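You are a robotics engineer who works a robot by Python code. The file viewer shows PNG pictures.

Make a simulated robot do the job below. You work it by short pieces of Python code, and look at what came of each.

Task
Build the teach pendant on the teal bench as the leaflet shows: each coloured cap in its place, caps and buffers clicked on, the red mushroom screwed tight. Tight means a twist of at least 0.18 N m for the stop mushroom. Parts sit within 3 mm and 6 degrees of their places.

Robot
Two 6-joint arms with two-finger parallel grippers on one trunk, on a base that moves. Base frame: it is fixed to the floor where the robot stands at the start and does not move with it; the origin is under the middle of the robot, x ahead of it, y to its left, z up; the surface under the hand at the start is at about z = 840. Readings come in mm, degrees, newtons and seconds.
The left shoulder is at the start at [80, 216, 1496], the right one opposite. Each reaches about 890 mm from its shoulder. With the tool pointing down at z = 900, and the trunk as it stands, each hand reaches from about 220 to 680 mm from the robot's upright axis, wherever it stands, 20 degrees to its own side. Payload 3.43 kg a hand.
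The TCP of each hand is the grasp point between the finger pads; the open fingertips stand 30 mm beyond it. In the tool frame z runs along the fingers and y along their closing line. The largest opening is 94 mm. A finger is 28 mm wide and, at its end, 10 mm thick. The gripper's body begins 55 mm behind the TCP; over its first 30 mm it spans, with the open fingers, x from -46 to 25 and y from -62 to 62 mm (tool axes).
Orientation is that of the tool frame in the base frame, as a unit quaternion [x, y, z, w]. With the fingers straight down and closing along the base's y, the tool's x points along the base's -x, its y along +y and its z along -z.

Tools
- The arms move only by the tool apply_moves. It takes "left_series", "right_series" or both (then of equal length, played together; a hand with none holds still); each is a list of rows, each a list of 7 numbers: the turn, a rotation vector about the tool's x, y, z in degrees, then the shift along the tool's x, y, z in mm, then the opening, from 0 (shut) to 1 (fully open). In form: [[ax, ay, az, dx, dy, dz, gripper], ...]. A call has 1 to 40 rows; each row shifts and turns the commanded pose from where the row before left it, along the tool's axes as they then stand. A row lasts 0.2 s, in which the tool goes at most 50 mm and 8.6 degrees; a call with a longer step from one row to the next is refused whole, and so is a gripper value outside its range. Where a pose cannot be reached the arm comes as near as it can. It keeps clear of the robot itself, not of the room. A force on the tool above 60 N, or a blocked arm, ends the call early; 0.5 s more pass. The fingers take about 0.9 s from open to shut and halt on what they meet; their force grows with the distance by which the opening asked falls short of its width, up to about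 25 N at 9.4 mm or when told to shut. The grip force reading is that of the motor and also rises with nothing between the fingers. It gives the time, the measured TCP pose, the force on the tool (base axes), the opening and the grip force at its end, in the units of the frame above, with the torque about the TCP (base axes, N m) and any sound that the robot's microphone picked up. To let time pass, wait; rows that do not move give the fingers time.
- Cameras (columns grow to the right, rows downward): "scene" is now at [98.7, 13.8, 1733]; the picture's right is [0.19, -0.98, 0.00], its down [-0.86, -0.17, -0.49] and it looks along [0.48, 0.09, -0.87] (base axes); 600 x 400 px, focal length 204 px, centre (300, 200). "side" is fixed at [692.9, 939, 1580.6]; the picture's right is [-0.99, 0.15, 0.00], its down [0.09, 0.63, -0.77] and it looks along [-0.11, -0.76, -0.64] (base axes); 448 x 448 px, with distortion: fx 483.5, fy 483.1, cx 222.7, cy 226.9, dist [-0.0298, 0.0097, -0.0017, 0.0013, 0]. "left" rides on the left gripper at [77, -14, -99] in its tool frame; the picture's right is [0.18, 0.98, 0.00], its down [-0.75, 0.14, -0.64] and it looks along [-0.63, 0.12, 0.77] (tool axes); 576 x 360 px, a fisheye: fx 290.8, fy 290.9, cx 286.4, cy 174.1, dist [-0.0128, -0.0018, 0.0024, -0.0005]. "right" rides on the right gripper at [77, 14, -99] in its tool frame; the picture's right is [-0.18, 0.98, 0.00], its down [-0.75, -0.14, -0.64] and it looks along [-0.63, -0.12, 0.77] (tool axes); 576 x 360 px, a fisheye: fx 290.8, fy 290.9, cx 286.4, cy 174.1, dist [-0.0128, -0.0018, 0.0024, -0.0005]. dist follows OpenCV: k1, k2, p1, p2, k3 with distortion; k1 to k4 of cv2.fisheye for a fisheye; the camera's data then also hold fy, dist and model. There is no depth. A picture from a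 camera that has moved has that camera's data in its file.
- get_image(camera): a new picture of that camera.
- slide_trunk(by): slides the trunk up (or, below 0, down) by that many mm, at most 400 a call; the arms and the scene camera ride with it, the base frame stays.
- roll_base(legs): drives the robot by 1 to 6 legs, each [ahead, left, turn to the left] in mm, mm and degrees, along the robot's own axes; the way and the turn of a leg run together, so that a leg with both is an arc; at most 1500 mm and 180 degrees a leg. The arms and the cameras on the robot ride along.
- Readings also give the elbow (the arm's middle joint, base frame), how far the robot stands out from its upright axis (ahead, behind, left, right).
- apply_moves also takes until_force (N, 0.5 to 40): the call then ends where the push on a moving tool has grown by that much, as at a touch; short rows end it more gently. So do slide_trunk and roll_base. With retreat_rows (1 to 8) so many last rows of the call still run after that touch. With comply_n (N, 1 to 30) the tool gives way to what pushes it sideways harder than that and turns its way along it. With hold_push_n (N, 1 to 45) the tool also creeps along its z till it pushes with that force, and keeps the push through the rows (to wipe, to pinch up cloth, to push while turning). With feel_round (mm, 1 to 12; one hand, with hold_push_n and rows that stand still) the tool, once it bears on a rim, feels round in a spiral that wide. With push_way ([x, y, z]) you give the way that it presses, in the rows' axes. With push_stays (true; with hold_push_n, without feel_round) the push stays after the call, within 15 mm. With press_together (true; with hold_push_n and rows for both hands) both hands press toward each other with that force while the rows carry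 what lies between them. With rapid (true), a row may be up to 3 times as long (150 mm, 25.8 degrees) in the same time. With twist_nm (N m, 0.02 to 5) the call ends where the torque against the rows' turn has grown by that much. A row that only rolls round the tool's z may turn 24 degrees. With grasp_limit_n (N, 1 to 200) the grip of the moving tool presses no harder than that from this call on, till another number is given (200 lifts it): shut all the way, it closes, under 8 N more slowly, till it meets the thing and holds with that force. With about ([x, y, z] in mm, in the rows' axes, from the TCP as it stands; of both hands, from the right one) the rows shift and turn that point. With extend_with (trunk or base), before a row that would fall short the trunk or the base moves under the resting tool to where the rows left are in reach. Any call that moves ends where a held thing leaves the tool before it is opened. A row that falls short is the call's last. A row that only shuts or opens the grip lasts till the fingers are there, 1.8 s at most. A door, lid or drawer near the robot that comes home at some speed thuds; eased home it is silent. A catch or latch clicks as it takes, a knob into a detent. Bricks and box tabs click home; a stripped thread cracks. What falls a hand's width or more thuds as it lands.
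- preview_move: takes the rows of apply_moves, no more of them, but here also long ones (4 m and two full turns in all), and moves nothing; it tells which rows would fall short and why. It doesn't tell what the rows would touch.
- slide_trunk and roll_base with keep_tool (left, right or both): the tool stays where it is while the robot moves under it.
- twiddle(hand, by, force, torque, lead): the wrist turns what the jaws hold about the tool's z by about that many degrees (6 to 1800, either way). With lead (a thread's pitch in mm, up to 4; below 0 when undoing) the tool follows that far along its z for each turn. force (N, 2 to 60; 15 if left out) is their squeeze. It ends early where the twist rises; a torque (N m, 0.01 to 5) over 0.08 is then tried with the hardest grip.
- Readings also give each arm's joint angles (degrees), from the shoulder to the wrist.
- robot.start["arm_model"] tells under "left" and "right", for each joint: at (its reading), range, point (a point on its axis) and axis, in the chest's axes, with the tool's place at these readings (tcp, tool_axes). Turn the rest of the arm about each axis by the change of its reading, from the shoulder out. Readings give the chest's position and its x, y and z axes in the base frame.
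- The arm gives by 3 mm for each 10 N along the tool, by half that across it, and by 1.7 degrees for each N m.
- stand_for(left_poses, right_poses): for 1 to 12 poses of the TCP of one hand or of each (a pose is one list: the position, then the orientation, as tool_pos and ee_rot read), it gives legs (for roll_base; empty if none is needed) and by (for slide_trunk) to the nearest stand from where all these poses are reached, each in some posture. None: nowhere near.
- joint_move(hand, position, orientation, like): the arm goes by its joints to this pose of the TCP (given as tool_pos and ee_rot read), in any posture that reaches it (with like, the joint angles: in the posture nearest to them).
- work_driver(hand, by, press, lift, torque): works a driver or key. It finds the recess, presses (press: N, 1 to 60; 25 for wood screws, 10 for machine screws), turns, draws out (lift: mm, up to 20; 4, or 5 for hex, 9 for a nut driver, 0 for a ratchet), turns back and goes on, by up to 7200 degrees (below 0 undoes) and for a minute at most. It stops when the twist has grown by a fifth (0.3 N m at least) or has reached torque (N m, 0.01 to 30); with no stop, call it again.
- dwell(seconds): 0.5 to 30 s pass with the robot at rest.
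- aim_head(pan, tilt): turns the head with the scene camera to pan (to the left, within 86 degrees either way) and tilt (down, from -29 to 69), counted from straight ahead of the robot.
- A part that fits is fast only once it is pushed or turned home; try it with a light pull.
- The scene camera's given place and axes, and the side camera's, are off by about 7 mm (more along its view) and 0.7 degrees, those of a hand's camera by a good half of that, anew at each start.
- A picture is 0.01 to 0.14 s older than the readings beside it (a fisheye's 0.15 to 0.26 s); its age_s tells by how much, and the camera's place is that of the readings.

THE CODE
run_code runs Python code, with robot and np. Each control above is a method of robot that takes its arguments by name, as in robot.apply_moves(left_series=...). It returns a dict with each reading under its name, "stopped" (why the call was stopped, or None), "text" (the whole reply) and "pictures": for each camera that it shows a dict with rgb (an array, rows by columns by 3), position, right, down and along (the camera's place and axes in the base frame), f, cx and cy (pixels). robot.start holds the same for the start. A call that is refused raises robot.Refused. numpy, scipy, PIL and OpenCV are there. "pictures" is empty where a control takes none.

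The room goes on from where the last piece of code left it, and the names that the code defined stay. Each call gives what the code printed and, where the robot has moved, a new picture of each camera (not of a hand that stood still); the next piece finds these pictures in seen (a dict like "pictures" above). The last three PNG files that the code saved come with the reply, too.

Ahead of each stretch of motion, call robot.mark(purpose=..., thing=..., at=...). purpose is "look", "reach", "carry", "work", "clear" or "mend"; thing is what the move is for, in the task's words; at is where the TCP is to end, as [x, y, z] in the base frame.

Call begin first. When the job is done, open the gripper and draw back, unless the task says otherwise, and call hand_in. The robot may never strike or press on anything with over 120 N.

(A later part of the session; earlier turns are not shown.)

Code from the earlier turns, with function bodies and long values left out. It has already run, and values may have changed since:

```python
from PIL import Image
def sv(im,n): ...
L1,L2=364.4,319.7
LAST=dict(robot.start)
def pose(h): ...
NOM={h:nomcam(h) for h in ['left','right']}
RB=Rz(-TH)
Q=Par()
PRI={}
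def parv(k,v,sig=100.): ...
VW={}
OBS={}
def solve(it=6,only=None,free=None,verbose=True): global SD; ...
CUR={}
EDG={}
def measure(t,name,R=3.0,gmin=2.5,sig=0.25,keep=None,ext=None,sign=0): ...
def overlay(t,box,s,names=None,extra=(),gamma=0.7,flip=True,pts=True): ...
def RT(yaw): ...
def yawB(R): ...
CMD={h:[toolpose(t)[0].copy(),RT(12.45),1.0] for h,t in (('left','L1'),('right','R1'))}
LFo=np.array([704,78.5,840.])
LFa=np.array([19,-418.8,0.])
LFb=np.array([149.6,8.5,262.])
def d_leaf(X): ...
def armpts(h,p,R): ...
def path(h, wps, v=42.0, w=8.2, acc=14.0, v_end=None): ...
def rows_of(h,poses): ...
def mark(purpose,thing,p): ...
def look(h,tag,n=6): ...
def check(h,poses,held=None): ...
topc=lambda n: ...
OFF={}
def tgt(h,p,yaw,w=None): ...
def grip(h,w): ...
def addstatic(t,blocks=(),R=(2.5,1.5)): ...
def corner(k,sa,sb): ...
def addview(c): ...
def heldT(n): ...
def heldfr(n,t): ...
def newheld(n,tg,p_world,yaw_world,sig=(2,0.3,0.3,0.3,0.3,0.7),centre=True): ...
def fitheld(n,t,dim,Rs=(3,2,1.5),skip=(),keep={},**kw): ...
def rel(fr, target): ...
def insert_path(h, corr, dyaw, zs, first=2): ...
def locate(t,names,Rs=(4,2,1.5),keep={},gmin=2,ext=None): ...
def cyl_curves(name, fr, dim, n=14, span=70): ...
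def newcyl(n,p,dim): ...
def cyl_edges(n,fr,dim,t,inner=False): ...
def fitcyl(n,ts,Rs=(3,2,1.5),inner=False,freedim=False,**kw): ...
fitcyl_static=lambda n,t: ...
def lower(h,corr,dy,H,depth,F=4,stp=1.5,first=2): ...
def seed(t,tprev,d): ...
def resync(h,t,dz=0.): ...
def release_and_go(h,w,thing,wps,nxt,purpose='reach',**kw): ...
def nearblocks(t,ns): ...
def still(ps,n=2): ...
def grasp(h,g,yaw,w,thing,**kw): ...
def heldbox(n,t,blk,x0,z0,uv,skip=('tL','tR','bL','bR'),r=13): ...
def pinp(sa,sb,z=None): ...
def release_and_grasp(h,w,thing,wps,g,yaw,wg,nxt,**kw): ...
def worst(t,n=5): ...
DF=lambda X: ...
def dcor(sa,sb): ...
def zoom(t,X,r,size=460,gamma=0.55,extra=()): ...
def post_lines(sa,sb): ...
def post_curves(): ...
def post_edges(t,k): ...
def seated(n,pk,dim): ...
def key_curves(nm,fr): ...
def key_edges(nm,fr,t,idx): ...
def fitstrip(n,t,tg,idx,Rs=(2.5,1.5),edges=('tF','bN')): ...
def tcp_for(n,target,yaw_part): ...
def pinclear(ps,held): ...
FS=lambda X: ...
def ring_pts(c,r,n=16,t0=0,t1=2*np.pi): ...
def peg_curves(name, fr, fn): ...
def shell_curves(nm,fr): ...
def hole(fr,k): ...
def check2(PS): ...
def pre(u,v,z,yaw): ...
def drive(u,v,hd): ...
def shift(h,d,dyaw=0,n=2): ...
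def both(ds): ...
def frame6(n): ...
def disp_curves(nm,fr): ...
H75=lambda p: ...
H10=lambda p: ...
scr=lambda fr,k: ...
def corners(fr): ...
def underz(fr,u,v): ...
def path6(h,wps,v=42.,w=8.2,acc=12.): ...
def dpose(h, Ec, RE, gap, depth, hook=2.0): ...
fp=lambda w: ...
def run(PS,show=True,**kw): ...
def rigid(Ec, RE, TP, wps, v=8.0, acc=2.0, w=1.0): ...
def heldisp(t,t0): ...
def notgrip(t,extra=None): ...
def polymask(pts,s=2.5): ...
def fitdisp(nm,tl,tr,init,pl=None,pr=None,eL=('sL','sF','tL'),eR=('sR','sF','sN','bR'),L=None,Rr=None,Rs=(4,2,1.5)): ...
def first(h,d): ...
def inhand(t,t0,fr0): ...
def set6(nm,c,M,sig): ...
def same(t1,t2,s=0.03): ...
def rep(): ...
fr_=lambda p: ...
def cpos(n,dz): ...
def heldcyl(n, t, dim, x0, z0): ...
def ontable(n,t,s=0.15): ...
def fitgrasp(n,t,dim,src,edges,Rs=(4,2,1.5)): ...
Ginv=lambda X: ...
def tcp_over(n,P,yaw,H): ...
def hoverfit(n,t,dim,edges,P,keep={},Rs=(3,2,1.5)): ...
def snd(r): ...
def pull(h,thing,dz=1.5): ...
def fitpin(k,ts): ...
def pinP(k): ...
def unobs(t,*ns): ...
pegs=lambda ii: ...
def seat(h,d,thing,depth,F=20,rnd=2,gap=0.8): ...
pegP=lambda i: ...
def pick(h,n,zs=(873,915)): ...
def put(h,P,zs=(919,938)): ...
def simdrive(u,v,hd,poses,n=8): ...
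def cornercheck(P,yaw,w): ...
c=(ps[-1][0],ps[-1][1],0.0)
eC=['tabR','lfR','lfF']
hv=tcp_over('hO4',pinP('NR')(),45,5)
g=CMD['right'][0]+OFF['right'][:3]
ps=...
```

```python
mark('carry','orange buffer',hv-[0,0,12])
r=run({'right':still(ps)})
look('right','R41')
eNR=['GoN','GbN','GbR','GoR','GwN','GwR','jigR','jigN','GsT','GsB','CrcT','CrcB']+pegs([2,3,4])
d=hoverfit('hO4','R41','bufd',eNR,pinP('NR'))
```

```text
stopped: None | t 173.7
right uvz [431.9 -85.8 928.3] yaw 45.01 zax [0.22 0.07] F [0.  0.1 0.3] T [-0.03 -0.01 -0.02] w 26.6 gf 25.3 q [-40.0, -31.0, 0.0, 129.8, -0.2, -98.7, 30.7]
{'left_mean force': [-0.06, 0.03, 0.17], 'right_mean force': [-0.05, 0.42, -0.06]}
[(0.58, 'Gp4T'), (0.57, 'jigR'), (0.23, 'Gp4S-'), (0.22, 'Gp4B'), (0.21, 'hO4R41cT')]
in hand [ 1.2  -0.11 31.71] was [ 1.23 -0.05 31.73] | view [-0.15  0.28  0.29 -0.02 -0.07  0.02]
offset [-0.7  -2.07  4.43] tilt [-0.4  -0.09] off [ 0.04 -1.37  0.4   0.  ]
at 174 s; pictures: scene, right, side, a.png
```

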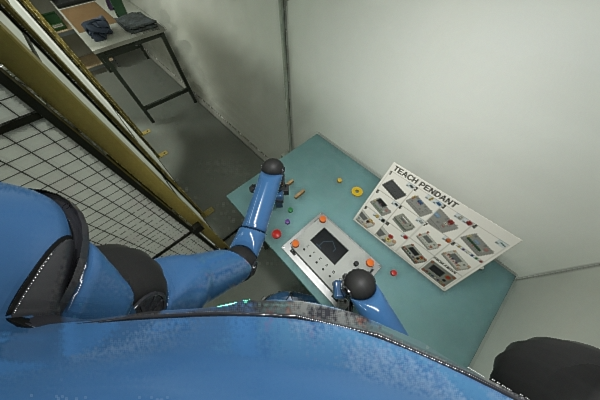

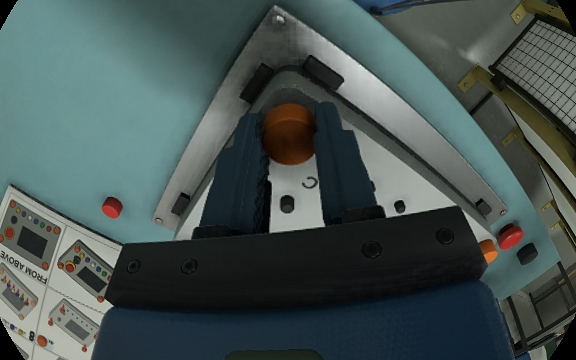

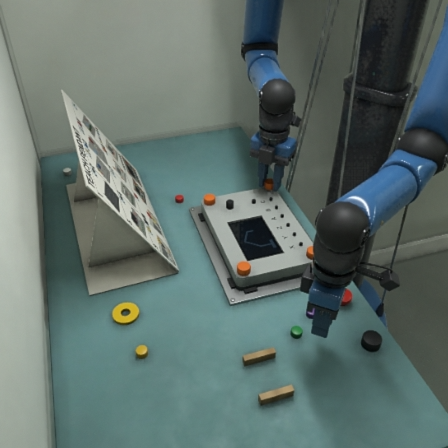

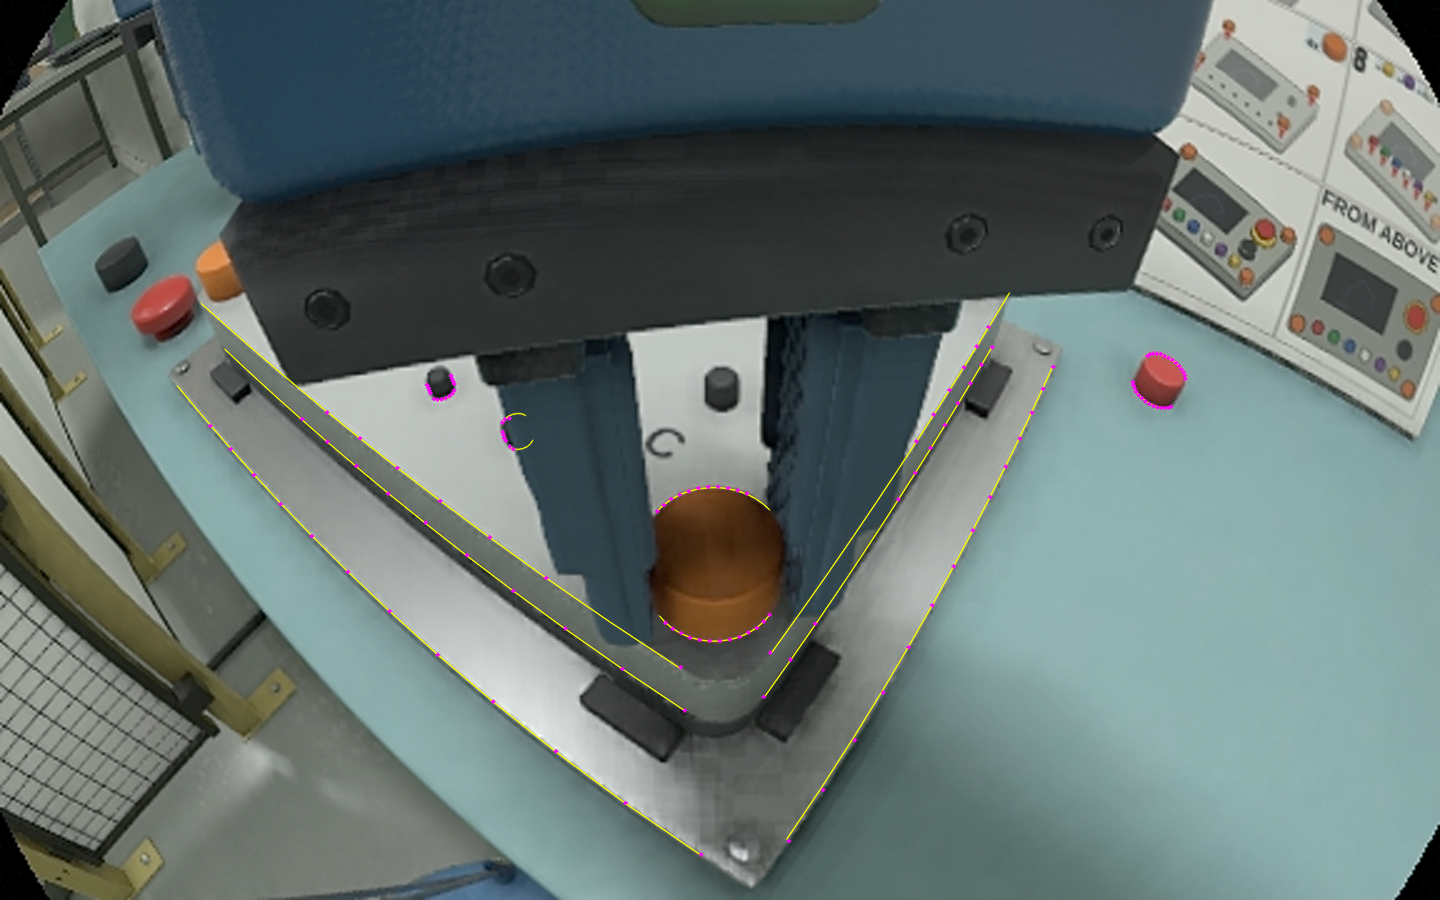

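```python
unobs('R41','Gp4T','Gp4B','Gp4S+','Gp4S-')
eNR=['GoN','GbN','GbR','GoR','jigR','jigN','GkT','GkB','GkS+','GkS-','CrcT','CrcB']+pegs([3])
d=hoverfit('hO4','R41','bufd',eNR,pinP('NR'),Rs=(1.5,))
r=seat('right',d,'orange buffer',7.1)
look('right','R42')
d=hoverfit('hO4','R42','bufd',eNR,lambda:pinP('NR')()-[0,0,7.1])
if r.get('heard')=='snap': F=pull('right','orange buffer',2.5)
```

```text
[(0.77, 'GkS-'), (0.72, 'jigR'), (0.25, 'GoN'), (0.24, 'jigN'), (0.24, 'GkT')]
in hand [ 1.2  -0.11 31.71] was [ 1.2  -0.11 31.71] | view [-0.08  0.06  0.27  0.01 -0.07  0.07]
offset [-0.63 -2.27  4.4 ] tilt [-0.4  -0.12] off [ 0.11 -1.59  0.38  0.05]
stopped: stopped in row 3 (right hand): it sank and bears again, or is held from two sides; the commanded pose is now the measured one | t 177.1
right uvz [431.5 -83.  917.7] yaw 45.37 zax [ 0.21 -0.29] F [0.  0.1 0.6] T [0.05 0.01 0.04] w 26.6 gf 24.8 q [-39.8, -30.3, 0.0, 127.5, -0.2, -97.4, 30.2]
{'left_mean force': [0.05, -0.03, 0.27], 'right_mean force': [0.67, -0.98, 7.78], 'the right tool went since the first touch': [0.1, -0.2, -0.8], 'heard': 'snap'}
[(0.69, 'jigR'), (0.69, 'GkS-'), (0.36, 'jigN'), (0.36, 'hO4R42cB'), (0.34, 'GkT')]
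in hand [ 1.18 -0.13 31.66] was [ 1.2  -0.11 31.71] | view [ 0.33 -0.66 -0.17  0.05  0.01 -0.05]
offset [0.28 0.1  0.26] tilt [-0.27  0.19] off [ 0.19 -0.57 -0.15  0.31]
pull [-0.6  0.7 -6.5] None None
at 178 s; pictures: scene, right, side, a.png
```

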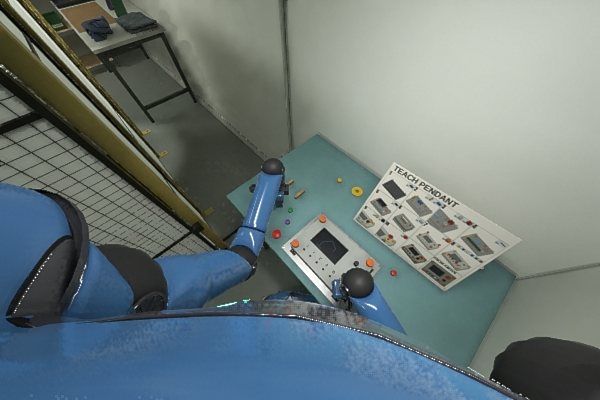

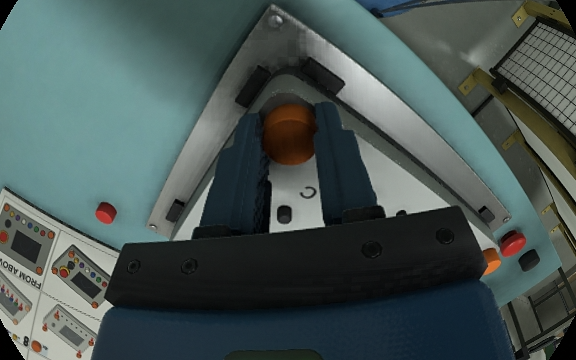

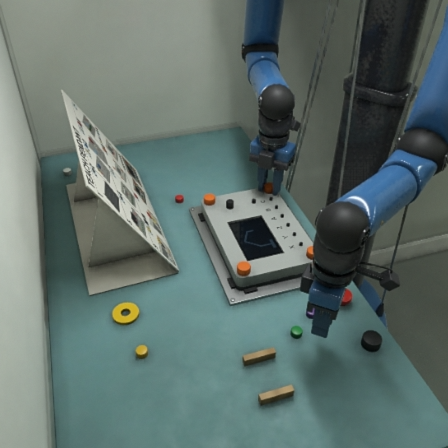

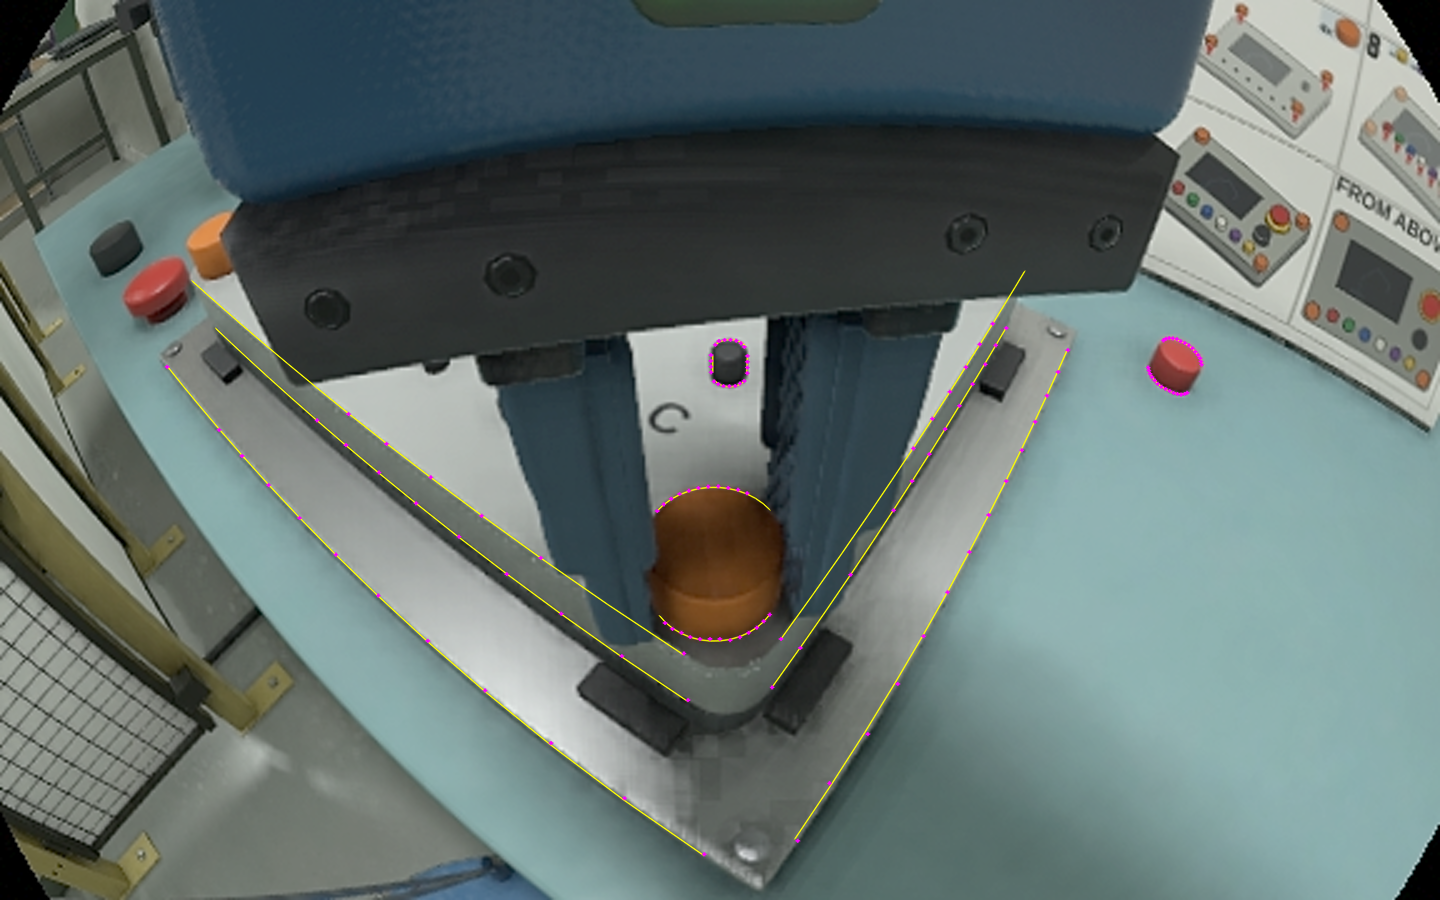

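```python
g=cpos('Cw',2.8)
for dv in (0,-4,-8):
    for dz in (0,12,24):
        p=g+[0,dv,dz]; A=armpts('right',p,RT(0)); A=np.r_[A[:4],np.linspace(A[4],A[-1],60)]; dl=d_leaf(A)
        print(dv,dz,check('right',[(p,RT(0),0.4)]),'axis dist',dl.min().round(1),A[dl.argmin()].round(0))
print(L1,L2, LFo+LFa+LFb)
im=robot.get_image(camera='side')['pictures']['side']
print([t for t in VW if VW[t]['hand'] not in NOM])
```

```text
0 0 {'leaf': 1, 'wallR': 62, 'wallF': 30, 'other': 523, 'tipz': 842, 'arm': 24} axis dist 43.4 [ 857. -375. 1093.]
0 12 {'leaf': 3, 'wallR': 62, 'wallF': 30, 'other': 520, 'tipz': 854, 'arm': 31} axis dist 44.9 [ 856. -374. 1102.]
0 24 {'leaf': 6, 'wallR': 62, 'wallF': 30, 'other': 517, 'tipz': 866, 'arm': 37} axis dist 46.4 [ 861. -376. 1111.]
-4 0 {'leaf': 5, 'wallR': 58, 'wallF': 30, 'other': 525, 'tipz': 842, 'arm': 23} axis dist 46.9 [ 852. -377. 1095.]
-4 12 {'leaf': 7, 'wallR': 58, 'wallF': 30, 'other': 522, 'tipz': 854, 'arm': 30} axis dist 48.3 [ 856. -378. 1103.]
-4 24 {'leaf': 9, 'wallR': 58, 'wallF': 30, 'other': 519, 'tipz': 866, 'arm': 36} axis dist 49.9 [ 861. -379. 1111.]
-8 0 {'leaf': 8, 'wallR': 54, 'wallF': 30, 'other': 528, 'tipz': 842, 'arm': 22} axis dist 50.4 [ 852. -380. 1095.]
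-8 12 {'leaf': 10, 'wallR': 54, 'wallF': 30, 'other': 524, 'tipz': 854, 'arm': 29} axis dist 51.8 [ 856. -382. 1103.]
-8 24 {'leaf': 12, 'wallR': 54, 'wallF': 30, 'other': 521, 'tipz': 866, 'arm': 35} axis dist 53.4 [ 861. -383. 1111.]
364.4 319.7 [ 872.6 -331.8 1102. ]
['SC0', 'SD', 'SC1', 'SC2', 'SC3', 'SD2']
at 178 s; pictures: none, as the robot has not moved
```

```python
OFF['right']=np.array([1.2,0.0,-0.6,0.2])
p=CMD['right'][0]+OFF['right'][:3]; gW=cpos('Cw',2.9)+[0,-16,0]
g0=CMD['right'][2]; ps0=[grip('right',37)]; CMD['right'][2]=37/94
wp=[(p[0],p[1],p[2]+12,45,37),(p[0]+40,p[1]-10,940,42,38),(560,-128,941,32,42),(664,-205,936,18,48),(698,-315,926,8,54),(722,-410,912,1,60),(800,-428,900,0,64),(875,-418,895,0,64),(gW[0],gW[1],886,0,64),(gW[0],gW[1],gW[2],0,64)]
psR=path('right',[tgt('right',q[:3],q[3],q[4]) for q in wp],v=44,acc=9); CMD['right'][2]=g0
hvB=tcp_over('hCb',pegP(2),-90,4.5); print(hvB)
psL=path('left',[tgt('left',[478,230,941],-60),tgt('left',[452,110,941],-82),tgt('left',hvB+[1,16,7],-89),tgt('left',hvB,-90)],v=36,acc=7)
c=(psR[-1][0],psR[-1][1],0.0)
PS={'left':psL,'right':psR+[c,c]}
print(len(psL),len(psR),check2(PS),check('right',psR),check('left',psL))
for p_,R,g_ in psR[-11:]: print(p_.round(0),round(yawB(R)),check('right',[(p_,R,g_)]))
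print(np.array([p_ for p_,R,g_ in psL]).round(0))
print(robot.preview_move(right_series=rows_of('right',psR))['text'][:300],robot.preview_move(left_series=rows_of('left',psL+[(hvB-[0,0,12],RT(-90),0.0)]))['text'][:300])
```

```text
[441.5818522   54.81080672 929.30612041]
13 20 222 {'leaf': 16, 'wallR': 22, 'wallF': 31, 'other': 223, 'tipz': 843, 'arm': 20} {'leaf': 229, 'wallR': 519, 'wallF': 408, 'other': 20, 'tipz': 896, 'arm': 36}
[ 686. -272.  931.] 11 {'leaf': 43, 'wallR': 174, 'wallF': 242, 'other': 352, 'tipz': 901, 'arm': 35}
[ 697. -315.  927.] 8 {'leaf': 36, 'wallR': 133, 'wallF': 234, 'other': 358, 'tipz': 897, 'arm': 47}
[ 705. -357.  922.] 5 {'leaf': 31, 'wallR': 91, 'wallF': 228, 'other': 371, 'tipz': 892, 'arm': 54}
[ 714. -399.  915.] 1 {'leaf': 28, 'wallR': 50, 'wallF': 221, 'other': 390, 'tipz': 885, 'arm': 61}
[ 749. -421.  907.] 0 {'leaf': 23, 'wallR': 29, 'wallF': 188, 'other': 421, 'tipz': 877, 'arm': 75}
[ 792. -428.  901.] 0 {'leaf': 31, 'wallR': 22, 'wallF': 145, 'other': 452, 'tipz': 871, 'arm': 91}
[ 835. -425.  898.] 0 {'leaf': 28, 'wallR': 25, 'wallF': 102, 'other': 481, 'tipz': 868, 'arm': 85}
[ 870. -419.  896.] 0 {'leaf': 37, 'wallR': 31, 'wallF': 66, 'other': 504, 'tipz': 866, 'arm': 58}
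[ 895. -410.  892.] 0 {'leaf': 25, 'wallR': 40, 'wallF': 42, 'other': 520, 'tipz': 862, 'arm': 39}
[ 905. -404.  882.] 0 {'leaf': 17, 'wallR': 46, 'wallF': 31, 'other': 528, 'tipz': 852, 'arm': 27}
[ 905. -404.  873.] 0 {'leaf': 16, 'wallR': 46, 'wallF': 31, 'other': 531, 'tipz': 843, 'arm': 22}
[[501. 336. 926.]
 [498. 324. 928.]
 [494. 305. 932.]
 [489. 280. 936.]
 [482. 248. 940.]
 [475. 215. 941.]
 [468. 182. 941.]
 [461. 149. 941.]
 [454. 117. 941.]
 [447.  92. 939.]
 [443.  73. 936.]
 [442.  61. 932.]
 [442.  55. 929.]]
every row is in reach every row is in reach
at 178 s; pictures: scene, side
```

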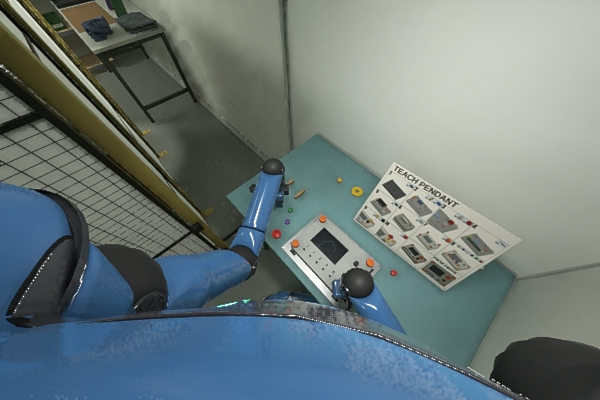

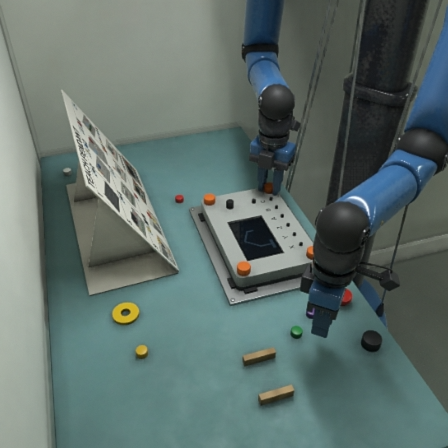

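```python
CMD['right'][2]=37/94
wp[4]=(692,-315,926,8,54); wp[5]=(712,-412,912,1,60); wp[6]=(800,-430,900,0,64)
psR=path('right',[tgt('right',q[:3],q[3],q[4]) for q in wp],v=42,acc=8); CMD['right'][2]=g0
mid=[((a[0]+b[0])/2,a[1],a[2]) for a,b in zip(psR[:-1],psR[1:])]; print(len(psR),check('right',psR+mid))
t=robot.preview_move(right_series=rows_of('right',psR))['text']; assert 'short' not in t,t
mark('clear','orange buffer',p); run({'right':ps0},show=False)
c=(psR[-1][0],psR[-1][1],0.0)
mark('reach','white cap',gW)
r=run({'left':psL,'right':psR+[c,c]})
look('right','R43'); look('left','L33')
fitgrasp('hCw','R43','capd','Cw',eC); Image.open('a.png').save('b.png')
eP=lambda ii:['GoN','GwN','GwF','GwR','jigN']+pegs(ii)
d=hoverfit('hCb','L33','capd',eP([0,1,3,4]),lambda:pegP(2))
```

```text
22 {'leaf': 16, 'wallR': 20, 'wallF': 31, 'other': 224, 'tipz': 843, 'arm': 20}
stopped: None | t 185.5
left uvz [440.5  53.1 929.5] yaw -90.0 zax [-0.44 -0.37] F [0.5 0.2 0.5] T [ 0.    0.03 -0.01] w 20.5 gf 25.8 q [-44.8, -6.9, 0.0, 112.3, 0.5, -105.6, -80.8]
right uvz [ 908.2 -401.8  875.8] yaw 0.26 zax [ 0.31 -0.48] F [-0.3  0.8  1.3] T [ 0.03 -0.02  0.  ] w 20.7 gf 24.7 q [52.3, 34.2, 0.0, 45.8, -0.3, -79.7, -16.8]
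{'left_mean force': [0.2, -0.01, -0.2], 'right_mean force': [0.08, -0.42, 1.03]}
hCw.0=3.15(0.13) hCw.1=-0.08(0.12) hCw.2=36.60(0.19) hCw.3=0.00(0.00) hCw.4=0.35(0.26) hCw.5=0.22(0.26)
[(0.36, 'hCwR43cT'), (0.24, 'hCwR43cB'), (0.18, 'tabR'), (0.14, 'lfR'), (0.11, 'hCwtab')]
tool [ 909.11 -400.12  876.32] [1.37 1.55 0.51 0.03 0.02 0.02] off [3.64 4.18 3.14 0.46]
[(0.7, 'Gp4B'), (0.59, 'Gp4T'), (0.58, 'GwR'), (0.53, 'Gp3B'), (0.44, 'Gp3T')]
in hand [-0.97  0.04 33.16] was [-0.98 -0.04 33.13] | view [ 1.04  1.    1.22 -0.04 -0.02 -0.02]
offset [-0.61 -0.42  5.73] tilt [0.1  0.73] off [-0.92 -0.19  1.73 -0.16]
at 186 s; pictures: scene, right, left, side, b.png, a.png
```

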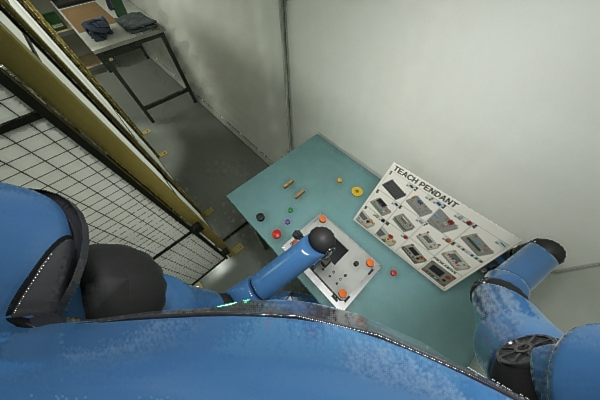

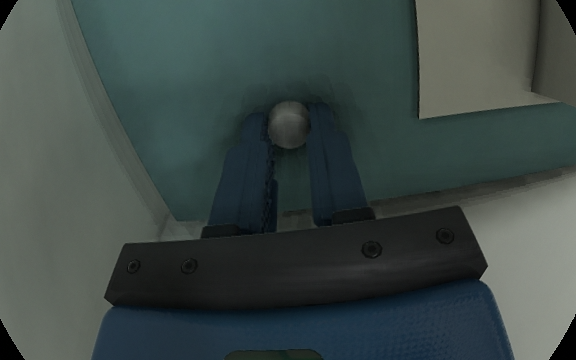

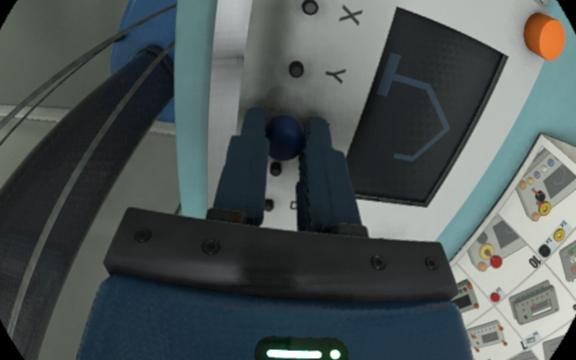

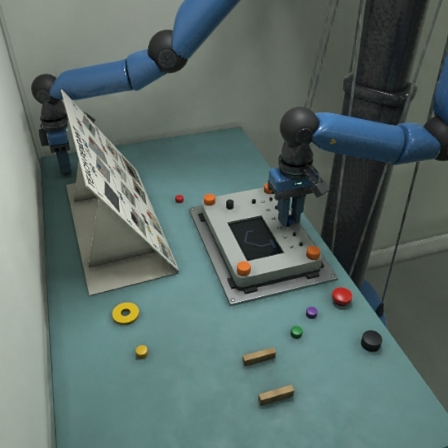

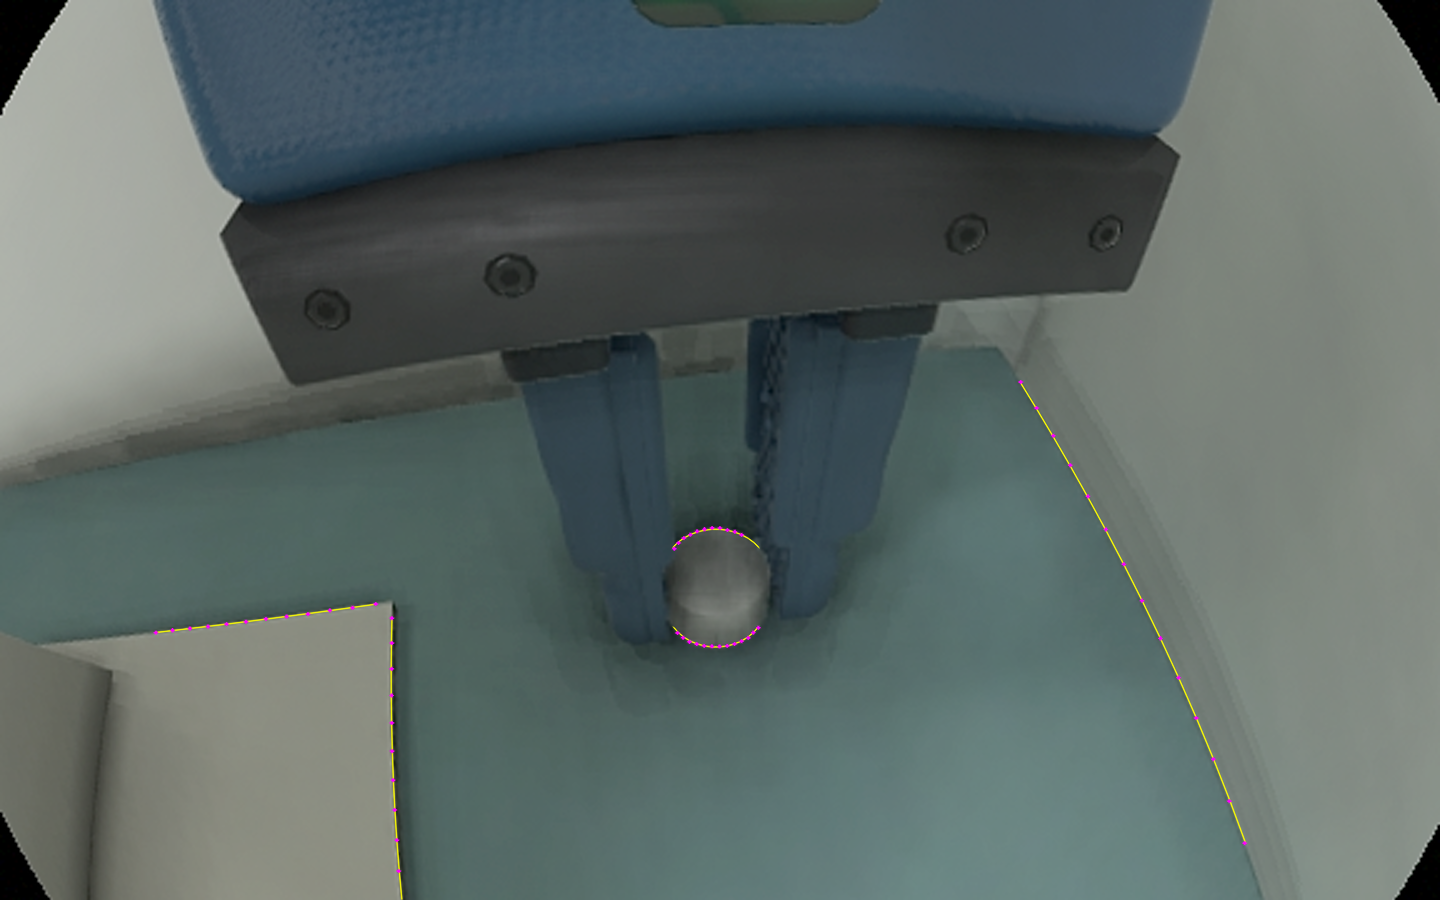

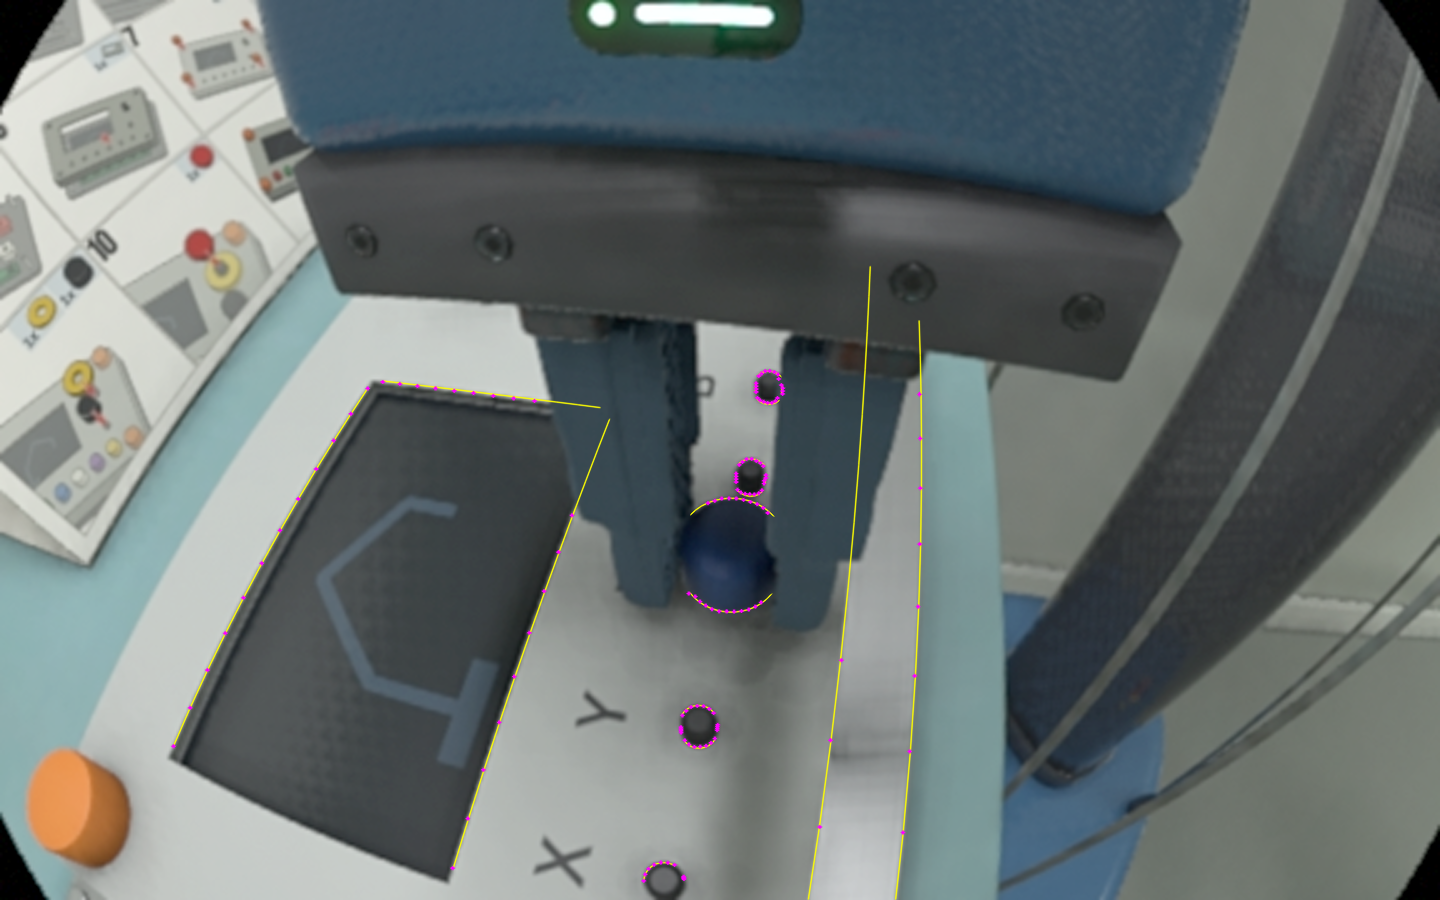

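```python
_run0=run
def run(PS,show=True,**kw):
    r=_run0(PS,show=show,**kw)
    if 'now the measured one' in (r['stopped'] or ''):
        for h in PS: CMD[h][1]=RB@pose(h)[1]
    return r
r=seat('left',d,'blue cap',6)
look('left','L34')
d=hoverfit('hCb','L34','capd',eP([0,1,4]),lambda:pegP(2)-[0,0,Q['Fp.3']])
if r.get('heard')=='snap': F=pull('left','blue cap',2.0)
```

```text
stopped: stopped in row 3 (left hand): it sank and bears again, or is held from two sides; the commanded pose is now the measured one | t 189.3
left uvz [441.6  54.6 915.7] yaw -90.09 zax [-0.32  0.03] F [-1.4 -0.1  1. ] T [ 0.   -0.04  0.01] w 20.5 gf 24.7 q [-45.0, -7.1, 0.0, 109.9, 0.0, -103.2, -80.8]
{'left_mean force': [-1.5, -0.13, 8.37], 'right_mean force': [-0.05, 0.06, 0.32], 'the left tool went since the first touch': [-0.5, 0.0, -2.8], 'heard': 'snap'}
[(1.22, 'hCbL34cB'), (1.06, 'Gp4S+'), (1.05, 'hCbL34cT'), (0.61, 'GwR'), (0.45, 'Gp4B')]
in hand [-1.09 -0.17 33.16] was [-0.97  0.04 33.16] | view [ 0.88  0.09  1.01 -0.02 -0.08  0.11]
offset [-0.19 -0.22 -2.18] tilt [-0.09  0.29] off [0.11 0.14 1.01 0.1 ]
pull [-1.4  0.3  0.1] None pop
at 190 s; pictures: scene, left, side, a.png
```

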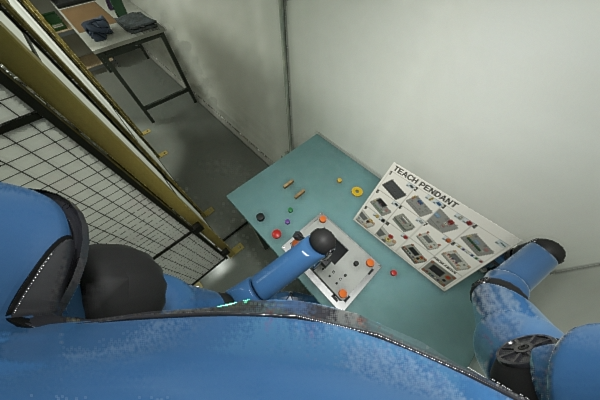

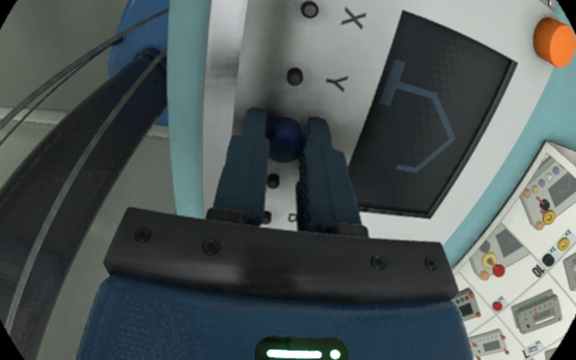

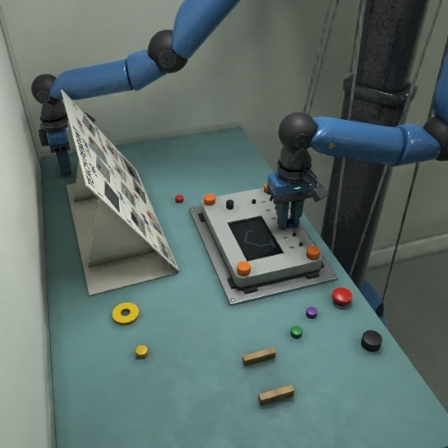

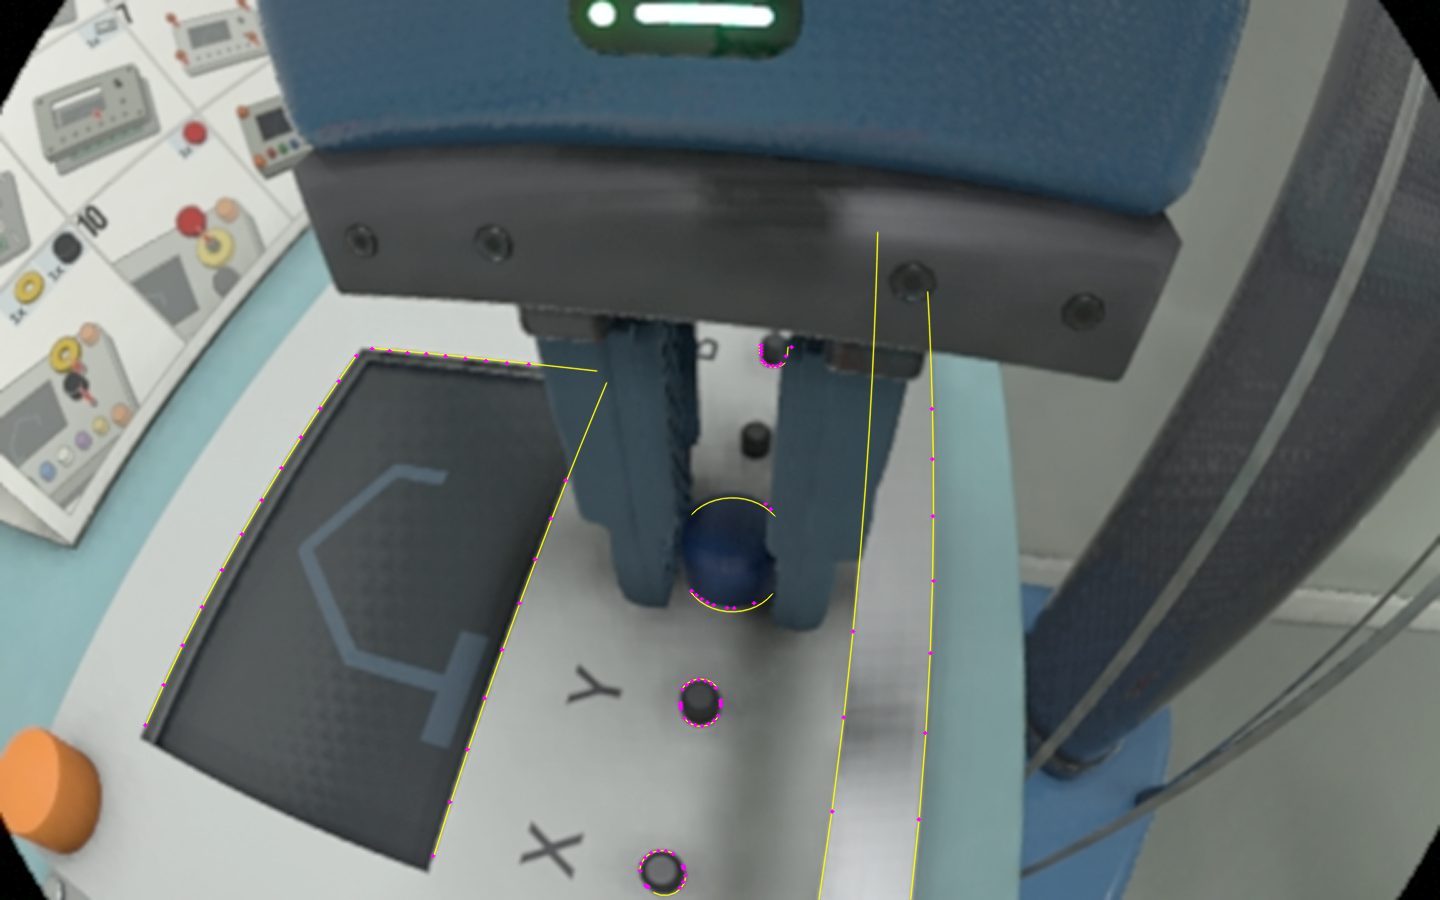

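```python
print(r['text'][-600:]); print({k:v for k,v in LAST.items() if 'heard' in k})
look('left','L35')
def refit_held(n,t,dim,edges,P,dz=0,Rs=(3,2,1.5)):
    # the part may have slid in the fingers: forget the older views of it
    for k in [k for k in OBS if k[1].startswith(n)]: OBS.pop(k); EDG.pop(k,None)
    Q[n+'.2']=Q[n+'.2']+dz
    PRI[n+'.0']=(Q[n+'.0'],0.4); PRI[n+'.2']=(Q[n+'.2'],1.5); PRI[n+'.4']=(Q[n+'.4'],0.5); PRI[n+'.5']=(Q[n+'.5'],0.5)
    return hoverfit(n,t,dim,edges,P,Rs=Rs)
d=refit_held('hCb','L35','capd',eP([0,1,3]),lambda:pegP(2)-[0,0,Q['Fp.3']],dz=-2)
sv(overlay('L35',(245,95,325,185),11,gamma=0.5),'b.png')
```

```text
45.9, -0.3, -79.8, -16.8]
right_elbow: [659.8, -207.3, 1169.5]
left joints allow a turn about the tool's z of: [90.0, -250.0]
the left tool went since the first touch: [-0.5, 0.0, -2.8]
trunk travel left (down, up): [-783.0, 57.0]
robot x, y, heading: [215.2, -85.8, 45.4]
stands out: [464.0, 392.0, 362.0, 698.0]
chest position: [213.4, -83.4, 1449.8]
chest axes: [[0.7046, 0.7096, -0.0001], [-0.7096, 0.7046, 0.0], [0.0, 0.0, 1.0]]
head pan, tilt: [11.2, 60.8]
heard: snap
stopped in row 3 (left hand): it sank and bears again, or is held from two sides; the commanded pose is now the measured one
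{'heard': 'pop'}
[(0.46, 'Gp3T'), (0.44, 'Gp1T'), (0.41, 'Gp3B'), (0.31, 'GwN'), (0.3, 'Gp1S-')]
in hand [-1.05  0.01 31.49] was [-1.09 -0.17 31.16] | view [ 0.59 -0.19  0.46 -0.06 -0.03 -0.  ]
offset [ 0.36 -0.48  1.56] tilt [0.05 0.29] off [ 0.53 -0.18  1.08  0.06]
at 190 s; pictures: a.png, b.png
```

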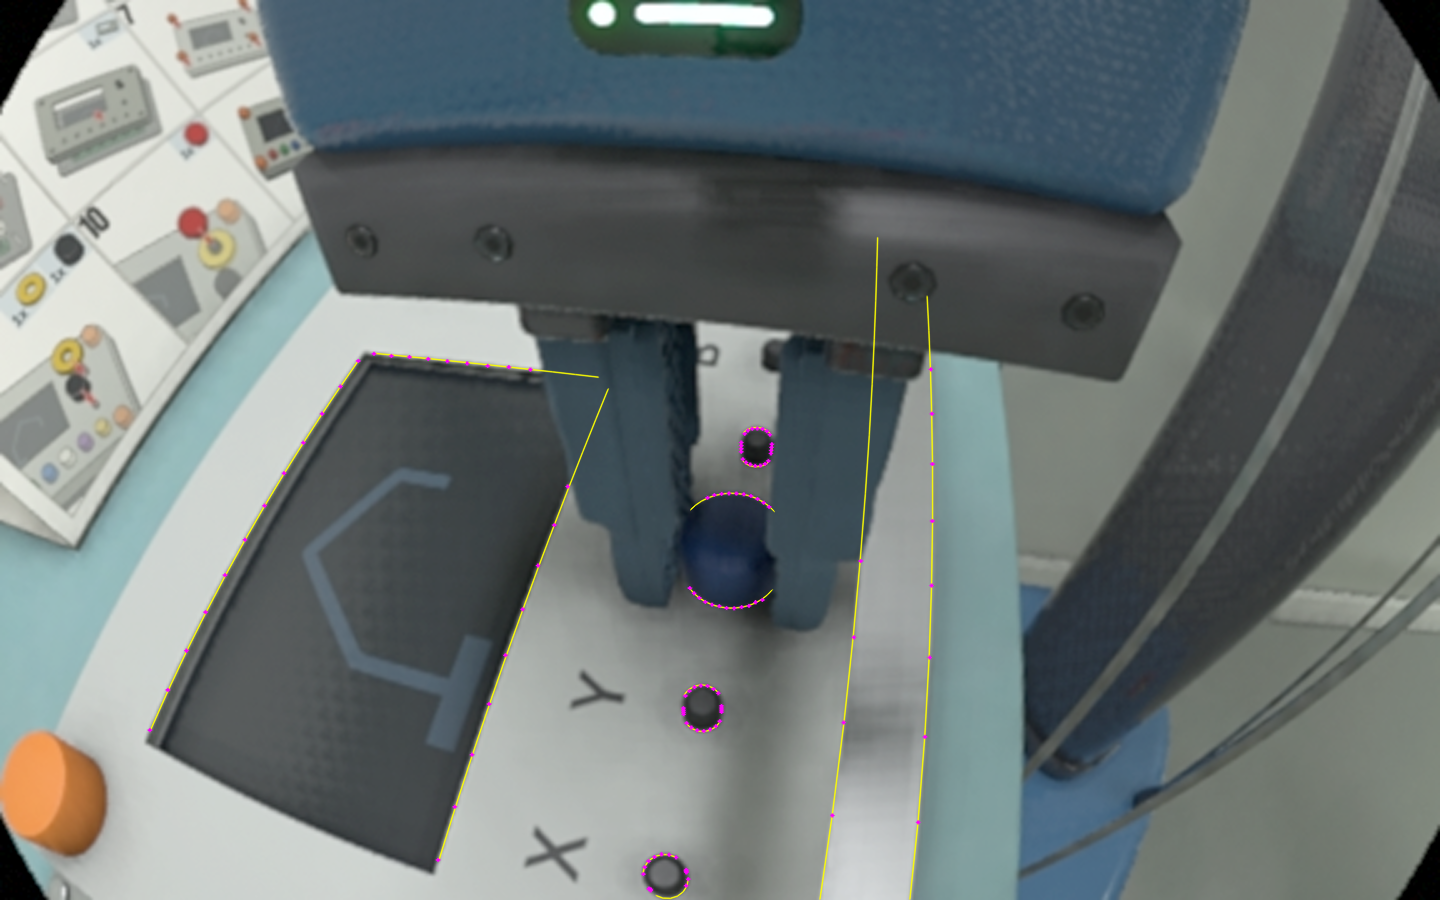

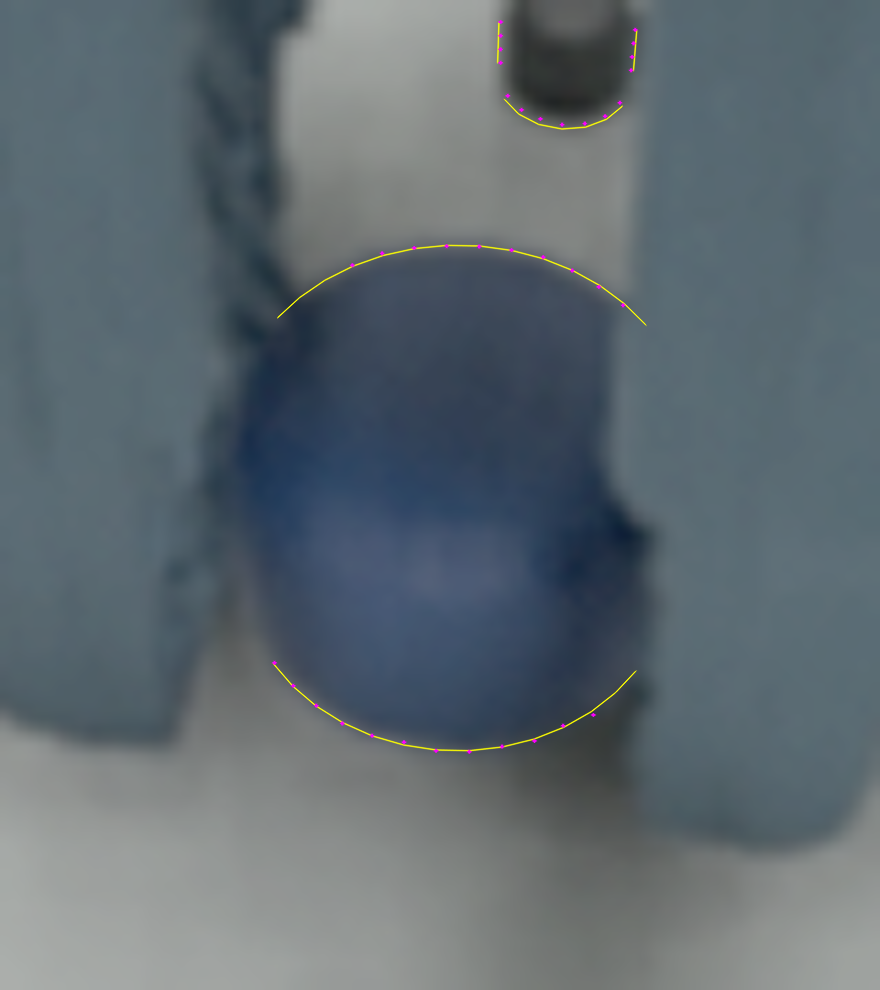

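```python
mark('mend','blue cap',CMD['left'][0]+[0,0,-1.5])
p,R,g_=CMD['left']; Rt=RT(-90)
ps=[(p+[0,0,3.2],R,g_),(p+[-0.2,0.3,6.2],R,g_),(p+[-0.3,0.3,6.2],R,g_),(p+[-0.3,0.3,5.2],R,g_)]
r=run({'left':ps})
r=run({'left':[tuple(CMD['left'])]*3},hold_push_n=16,feel_round=2)
look('left','L36')
d=refit_held('hCb','L36','capd',eP([0,1,3]),lambda:pegP(2)-[0,0,Q['Fp.3']])
```

```text
stopped: None | t 191.4
left uvz [442.4  57.  921.3] yaw -90.01 zax [-0.32  0.03] F [ 1.1 -0.4 -0.1] T [0.   0.02 0.  ] w 20.5 gf 24.9 q [-44.9, -7.0, 0.0, 110.9, 0.0, -104.3, -80.8]
stopped: None | t 208.7
left uvz [441.7  53.7 916.2] yaw -90.9 zax [-0.88  0.16] F [-3.6  4.9  8.8] T [0.08 0.1  0.01] w 20.5 gf 24.7 q [-45.2, -6.5, 0.0, 109.5, -0.2, -103.8, -81.5]
{'left_mean force': [-2.26, -0.21, 7.72], 'right_mean force': [-0.02, 0.06, 0.24], 'the left tool went since the first touch': [0.6, -0.4, -0.1]}
[(0.64, 'Gp3T'), (0.43, 'Gp3S-'), (0.38, 'Gp3B'), (0.35, 'jigN'), (0.35, 'Gp1T')]
in hand [-0.98  0.02 31.37] was [-1.05  0.01 31.49] | view [ 0.92  0.67  1.33 -0.09 -0.09  0.34]
offset [ 0.48 -0.28  0.58] tilt [0.43 0.23] off [ 0.7   0.75  1.49 -0.46]
at 209 s; pictures: scene, side, a.png
```

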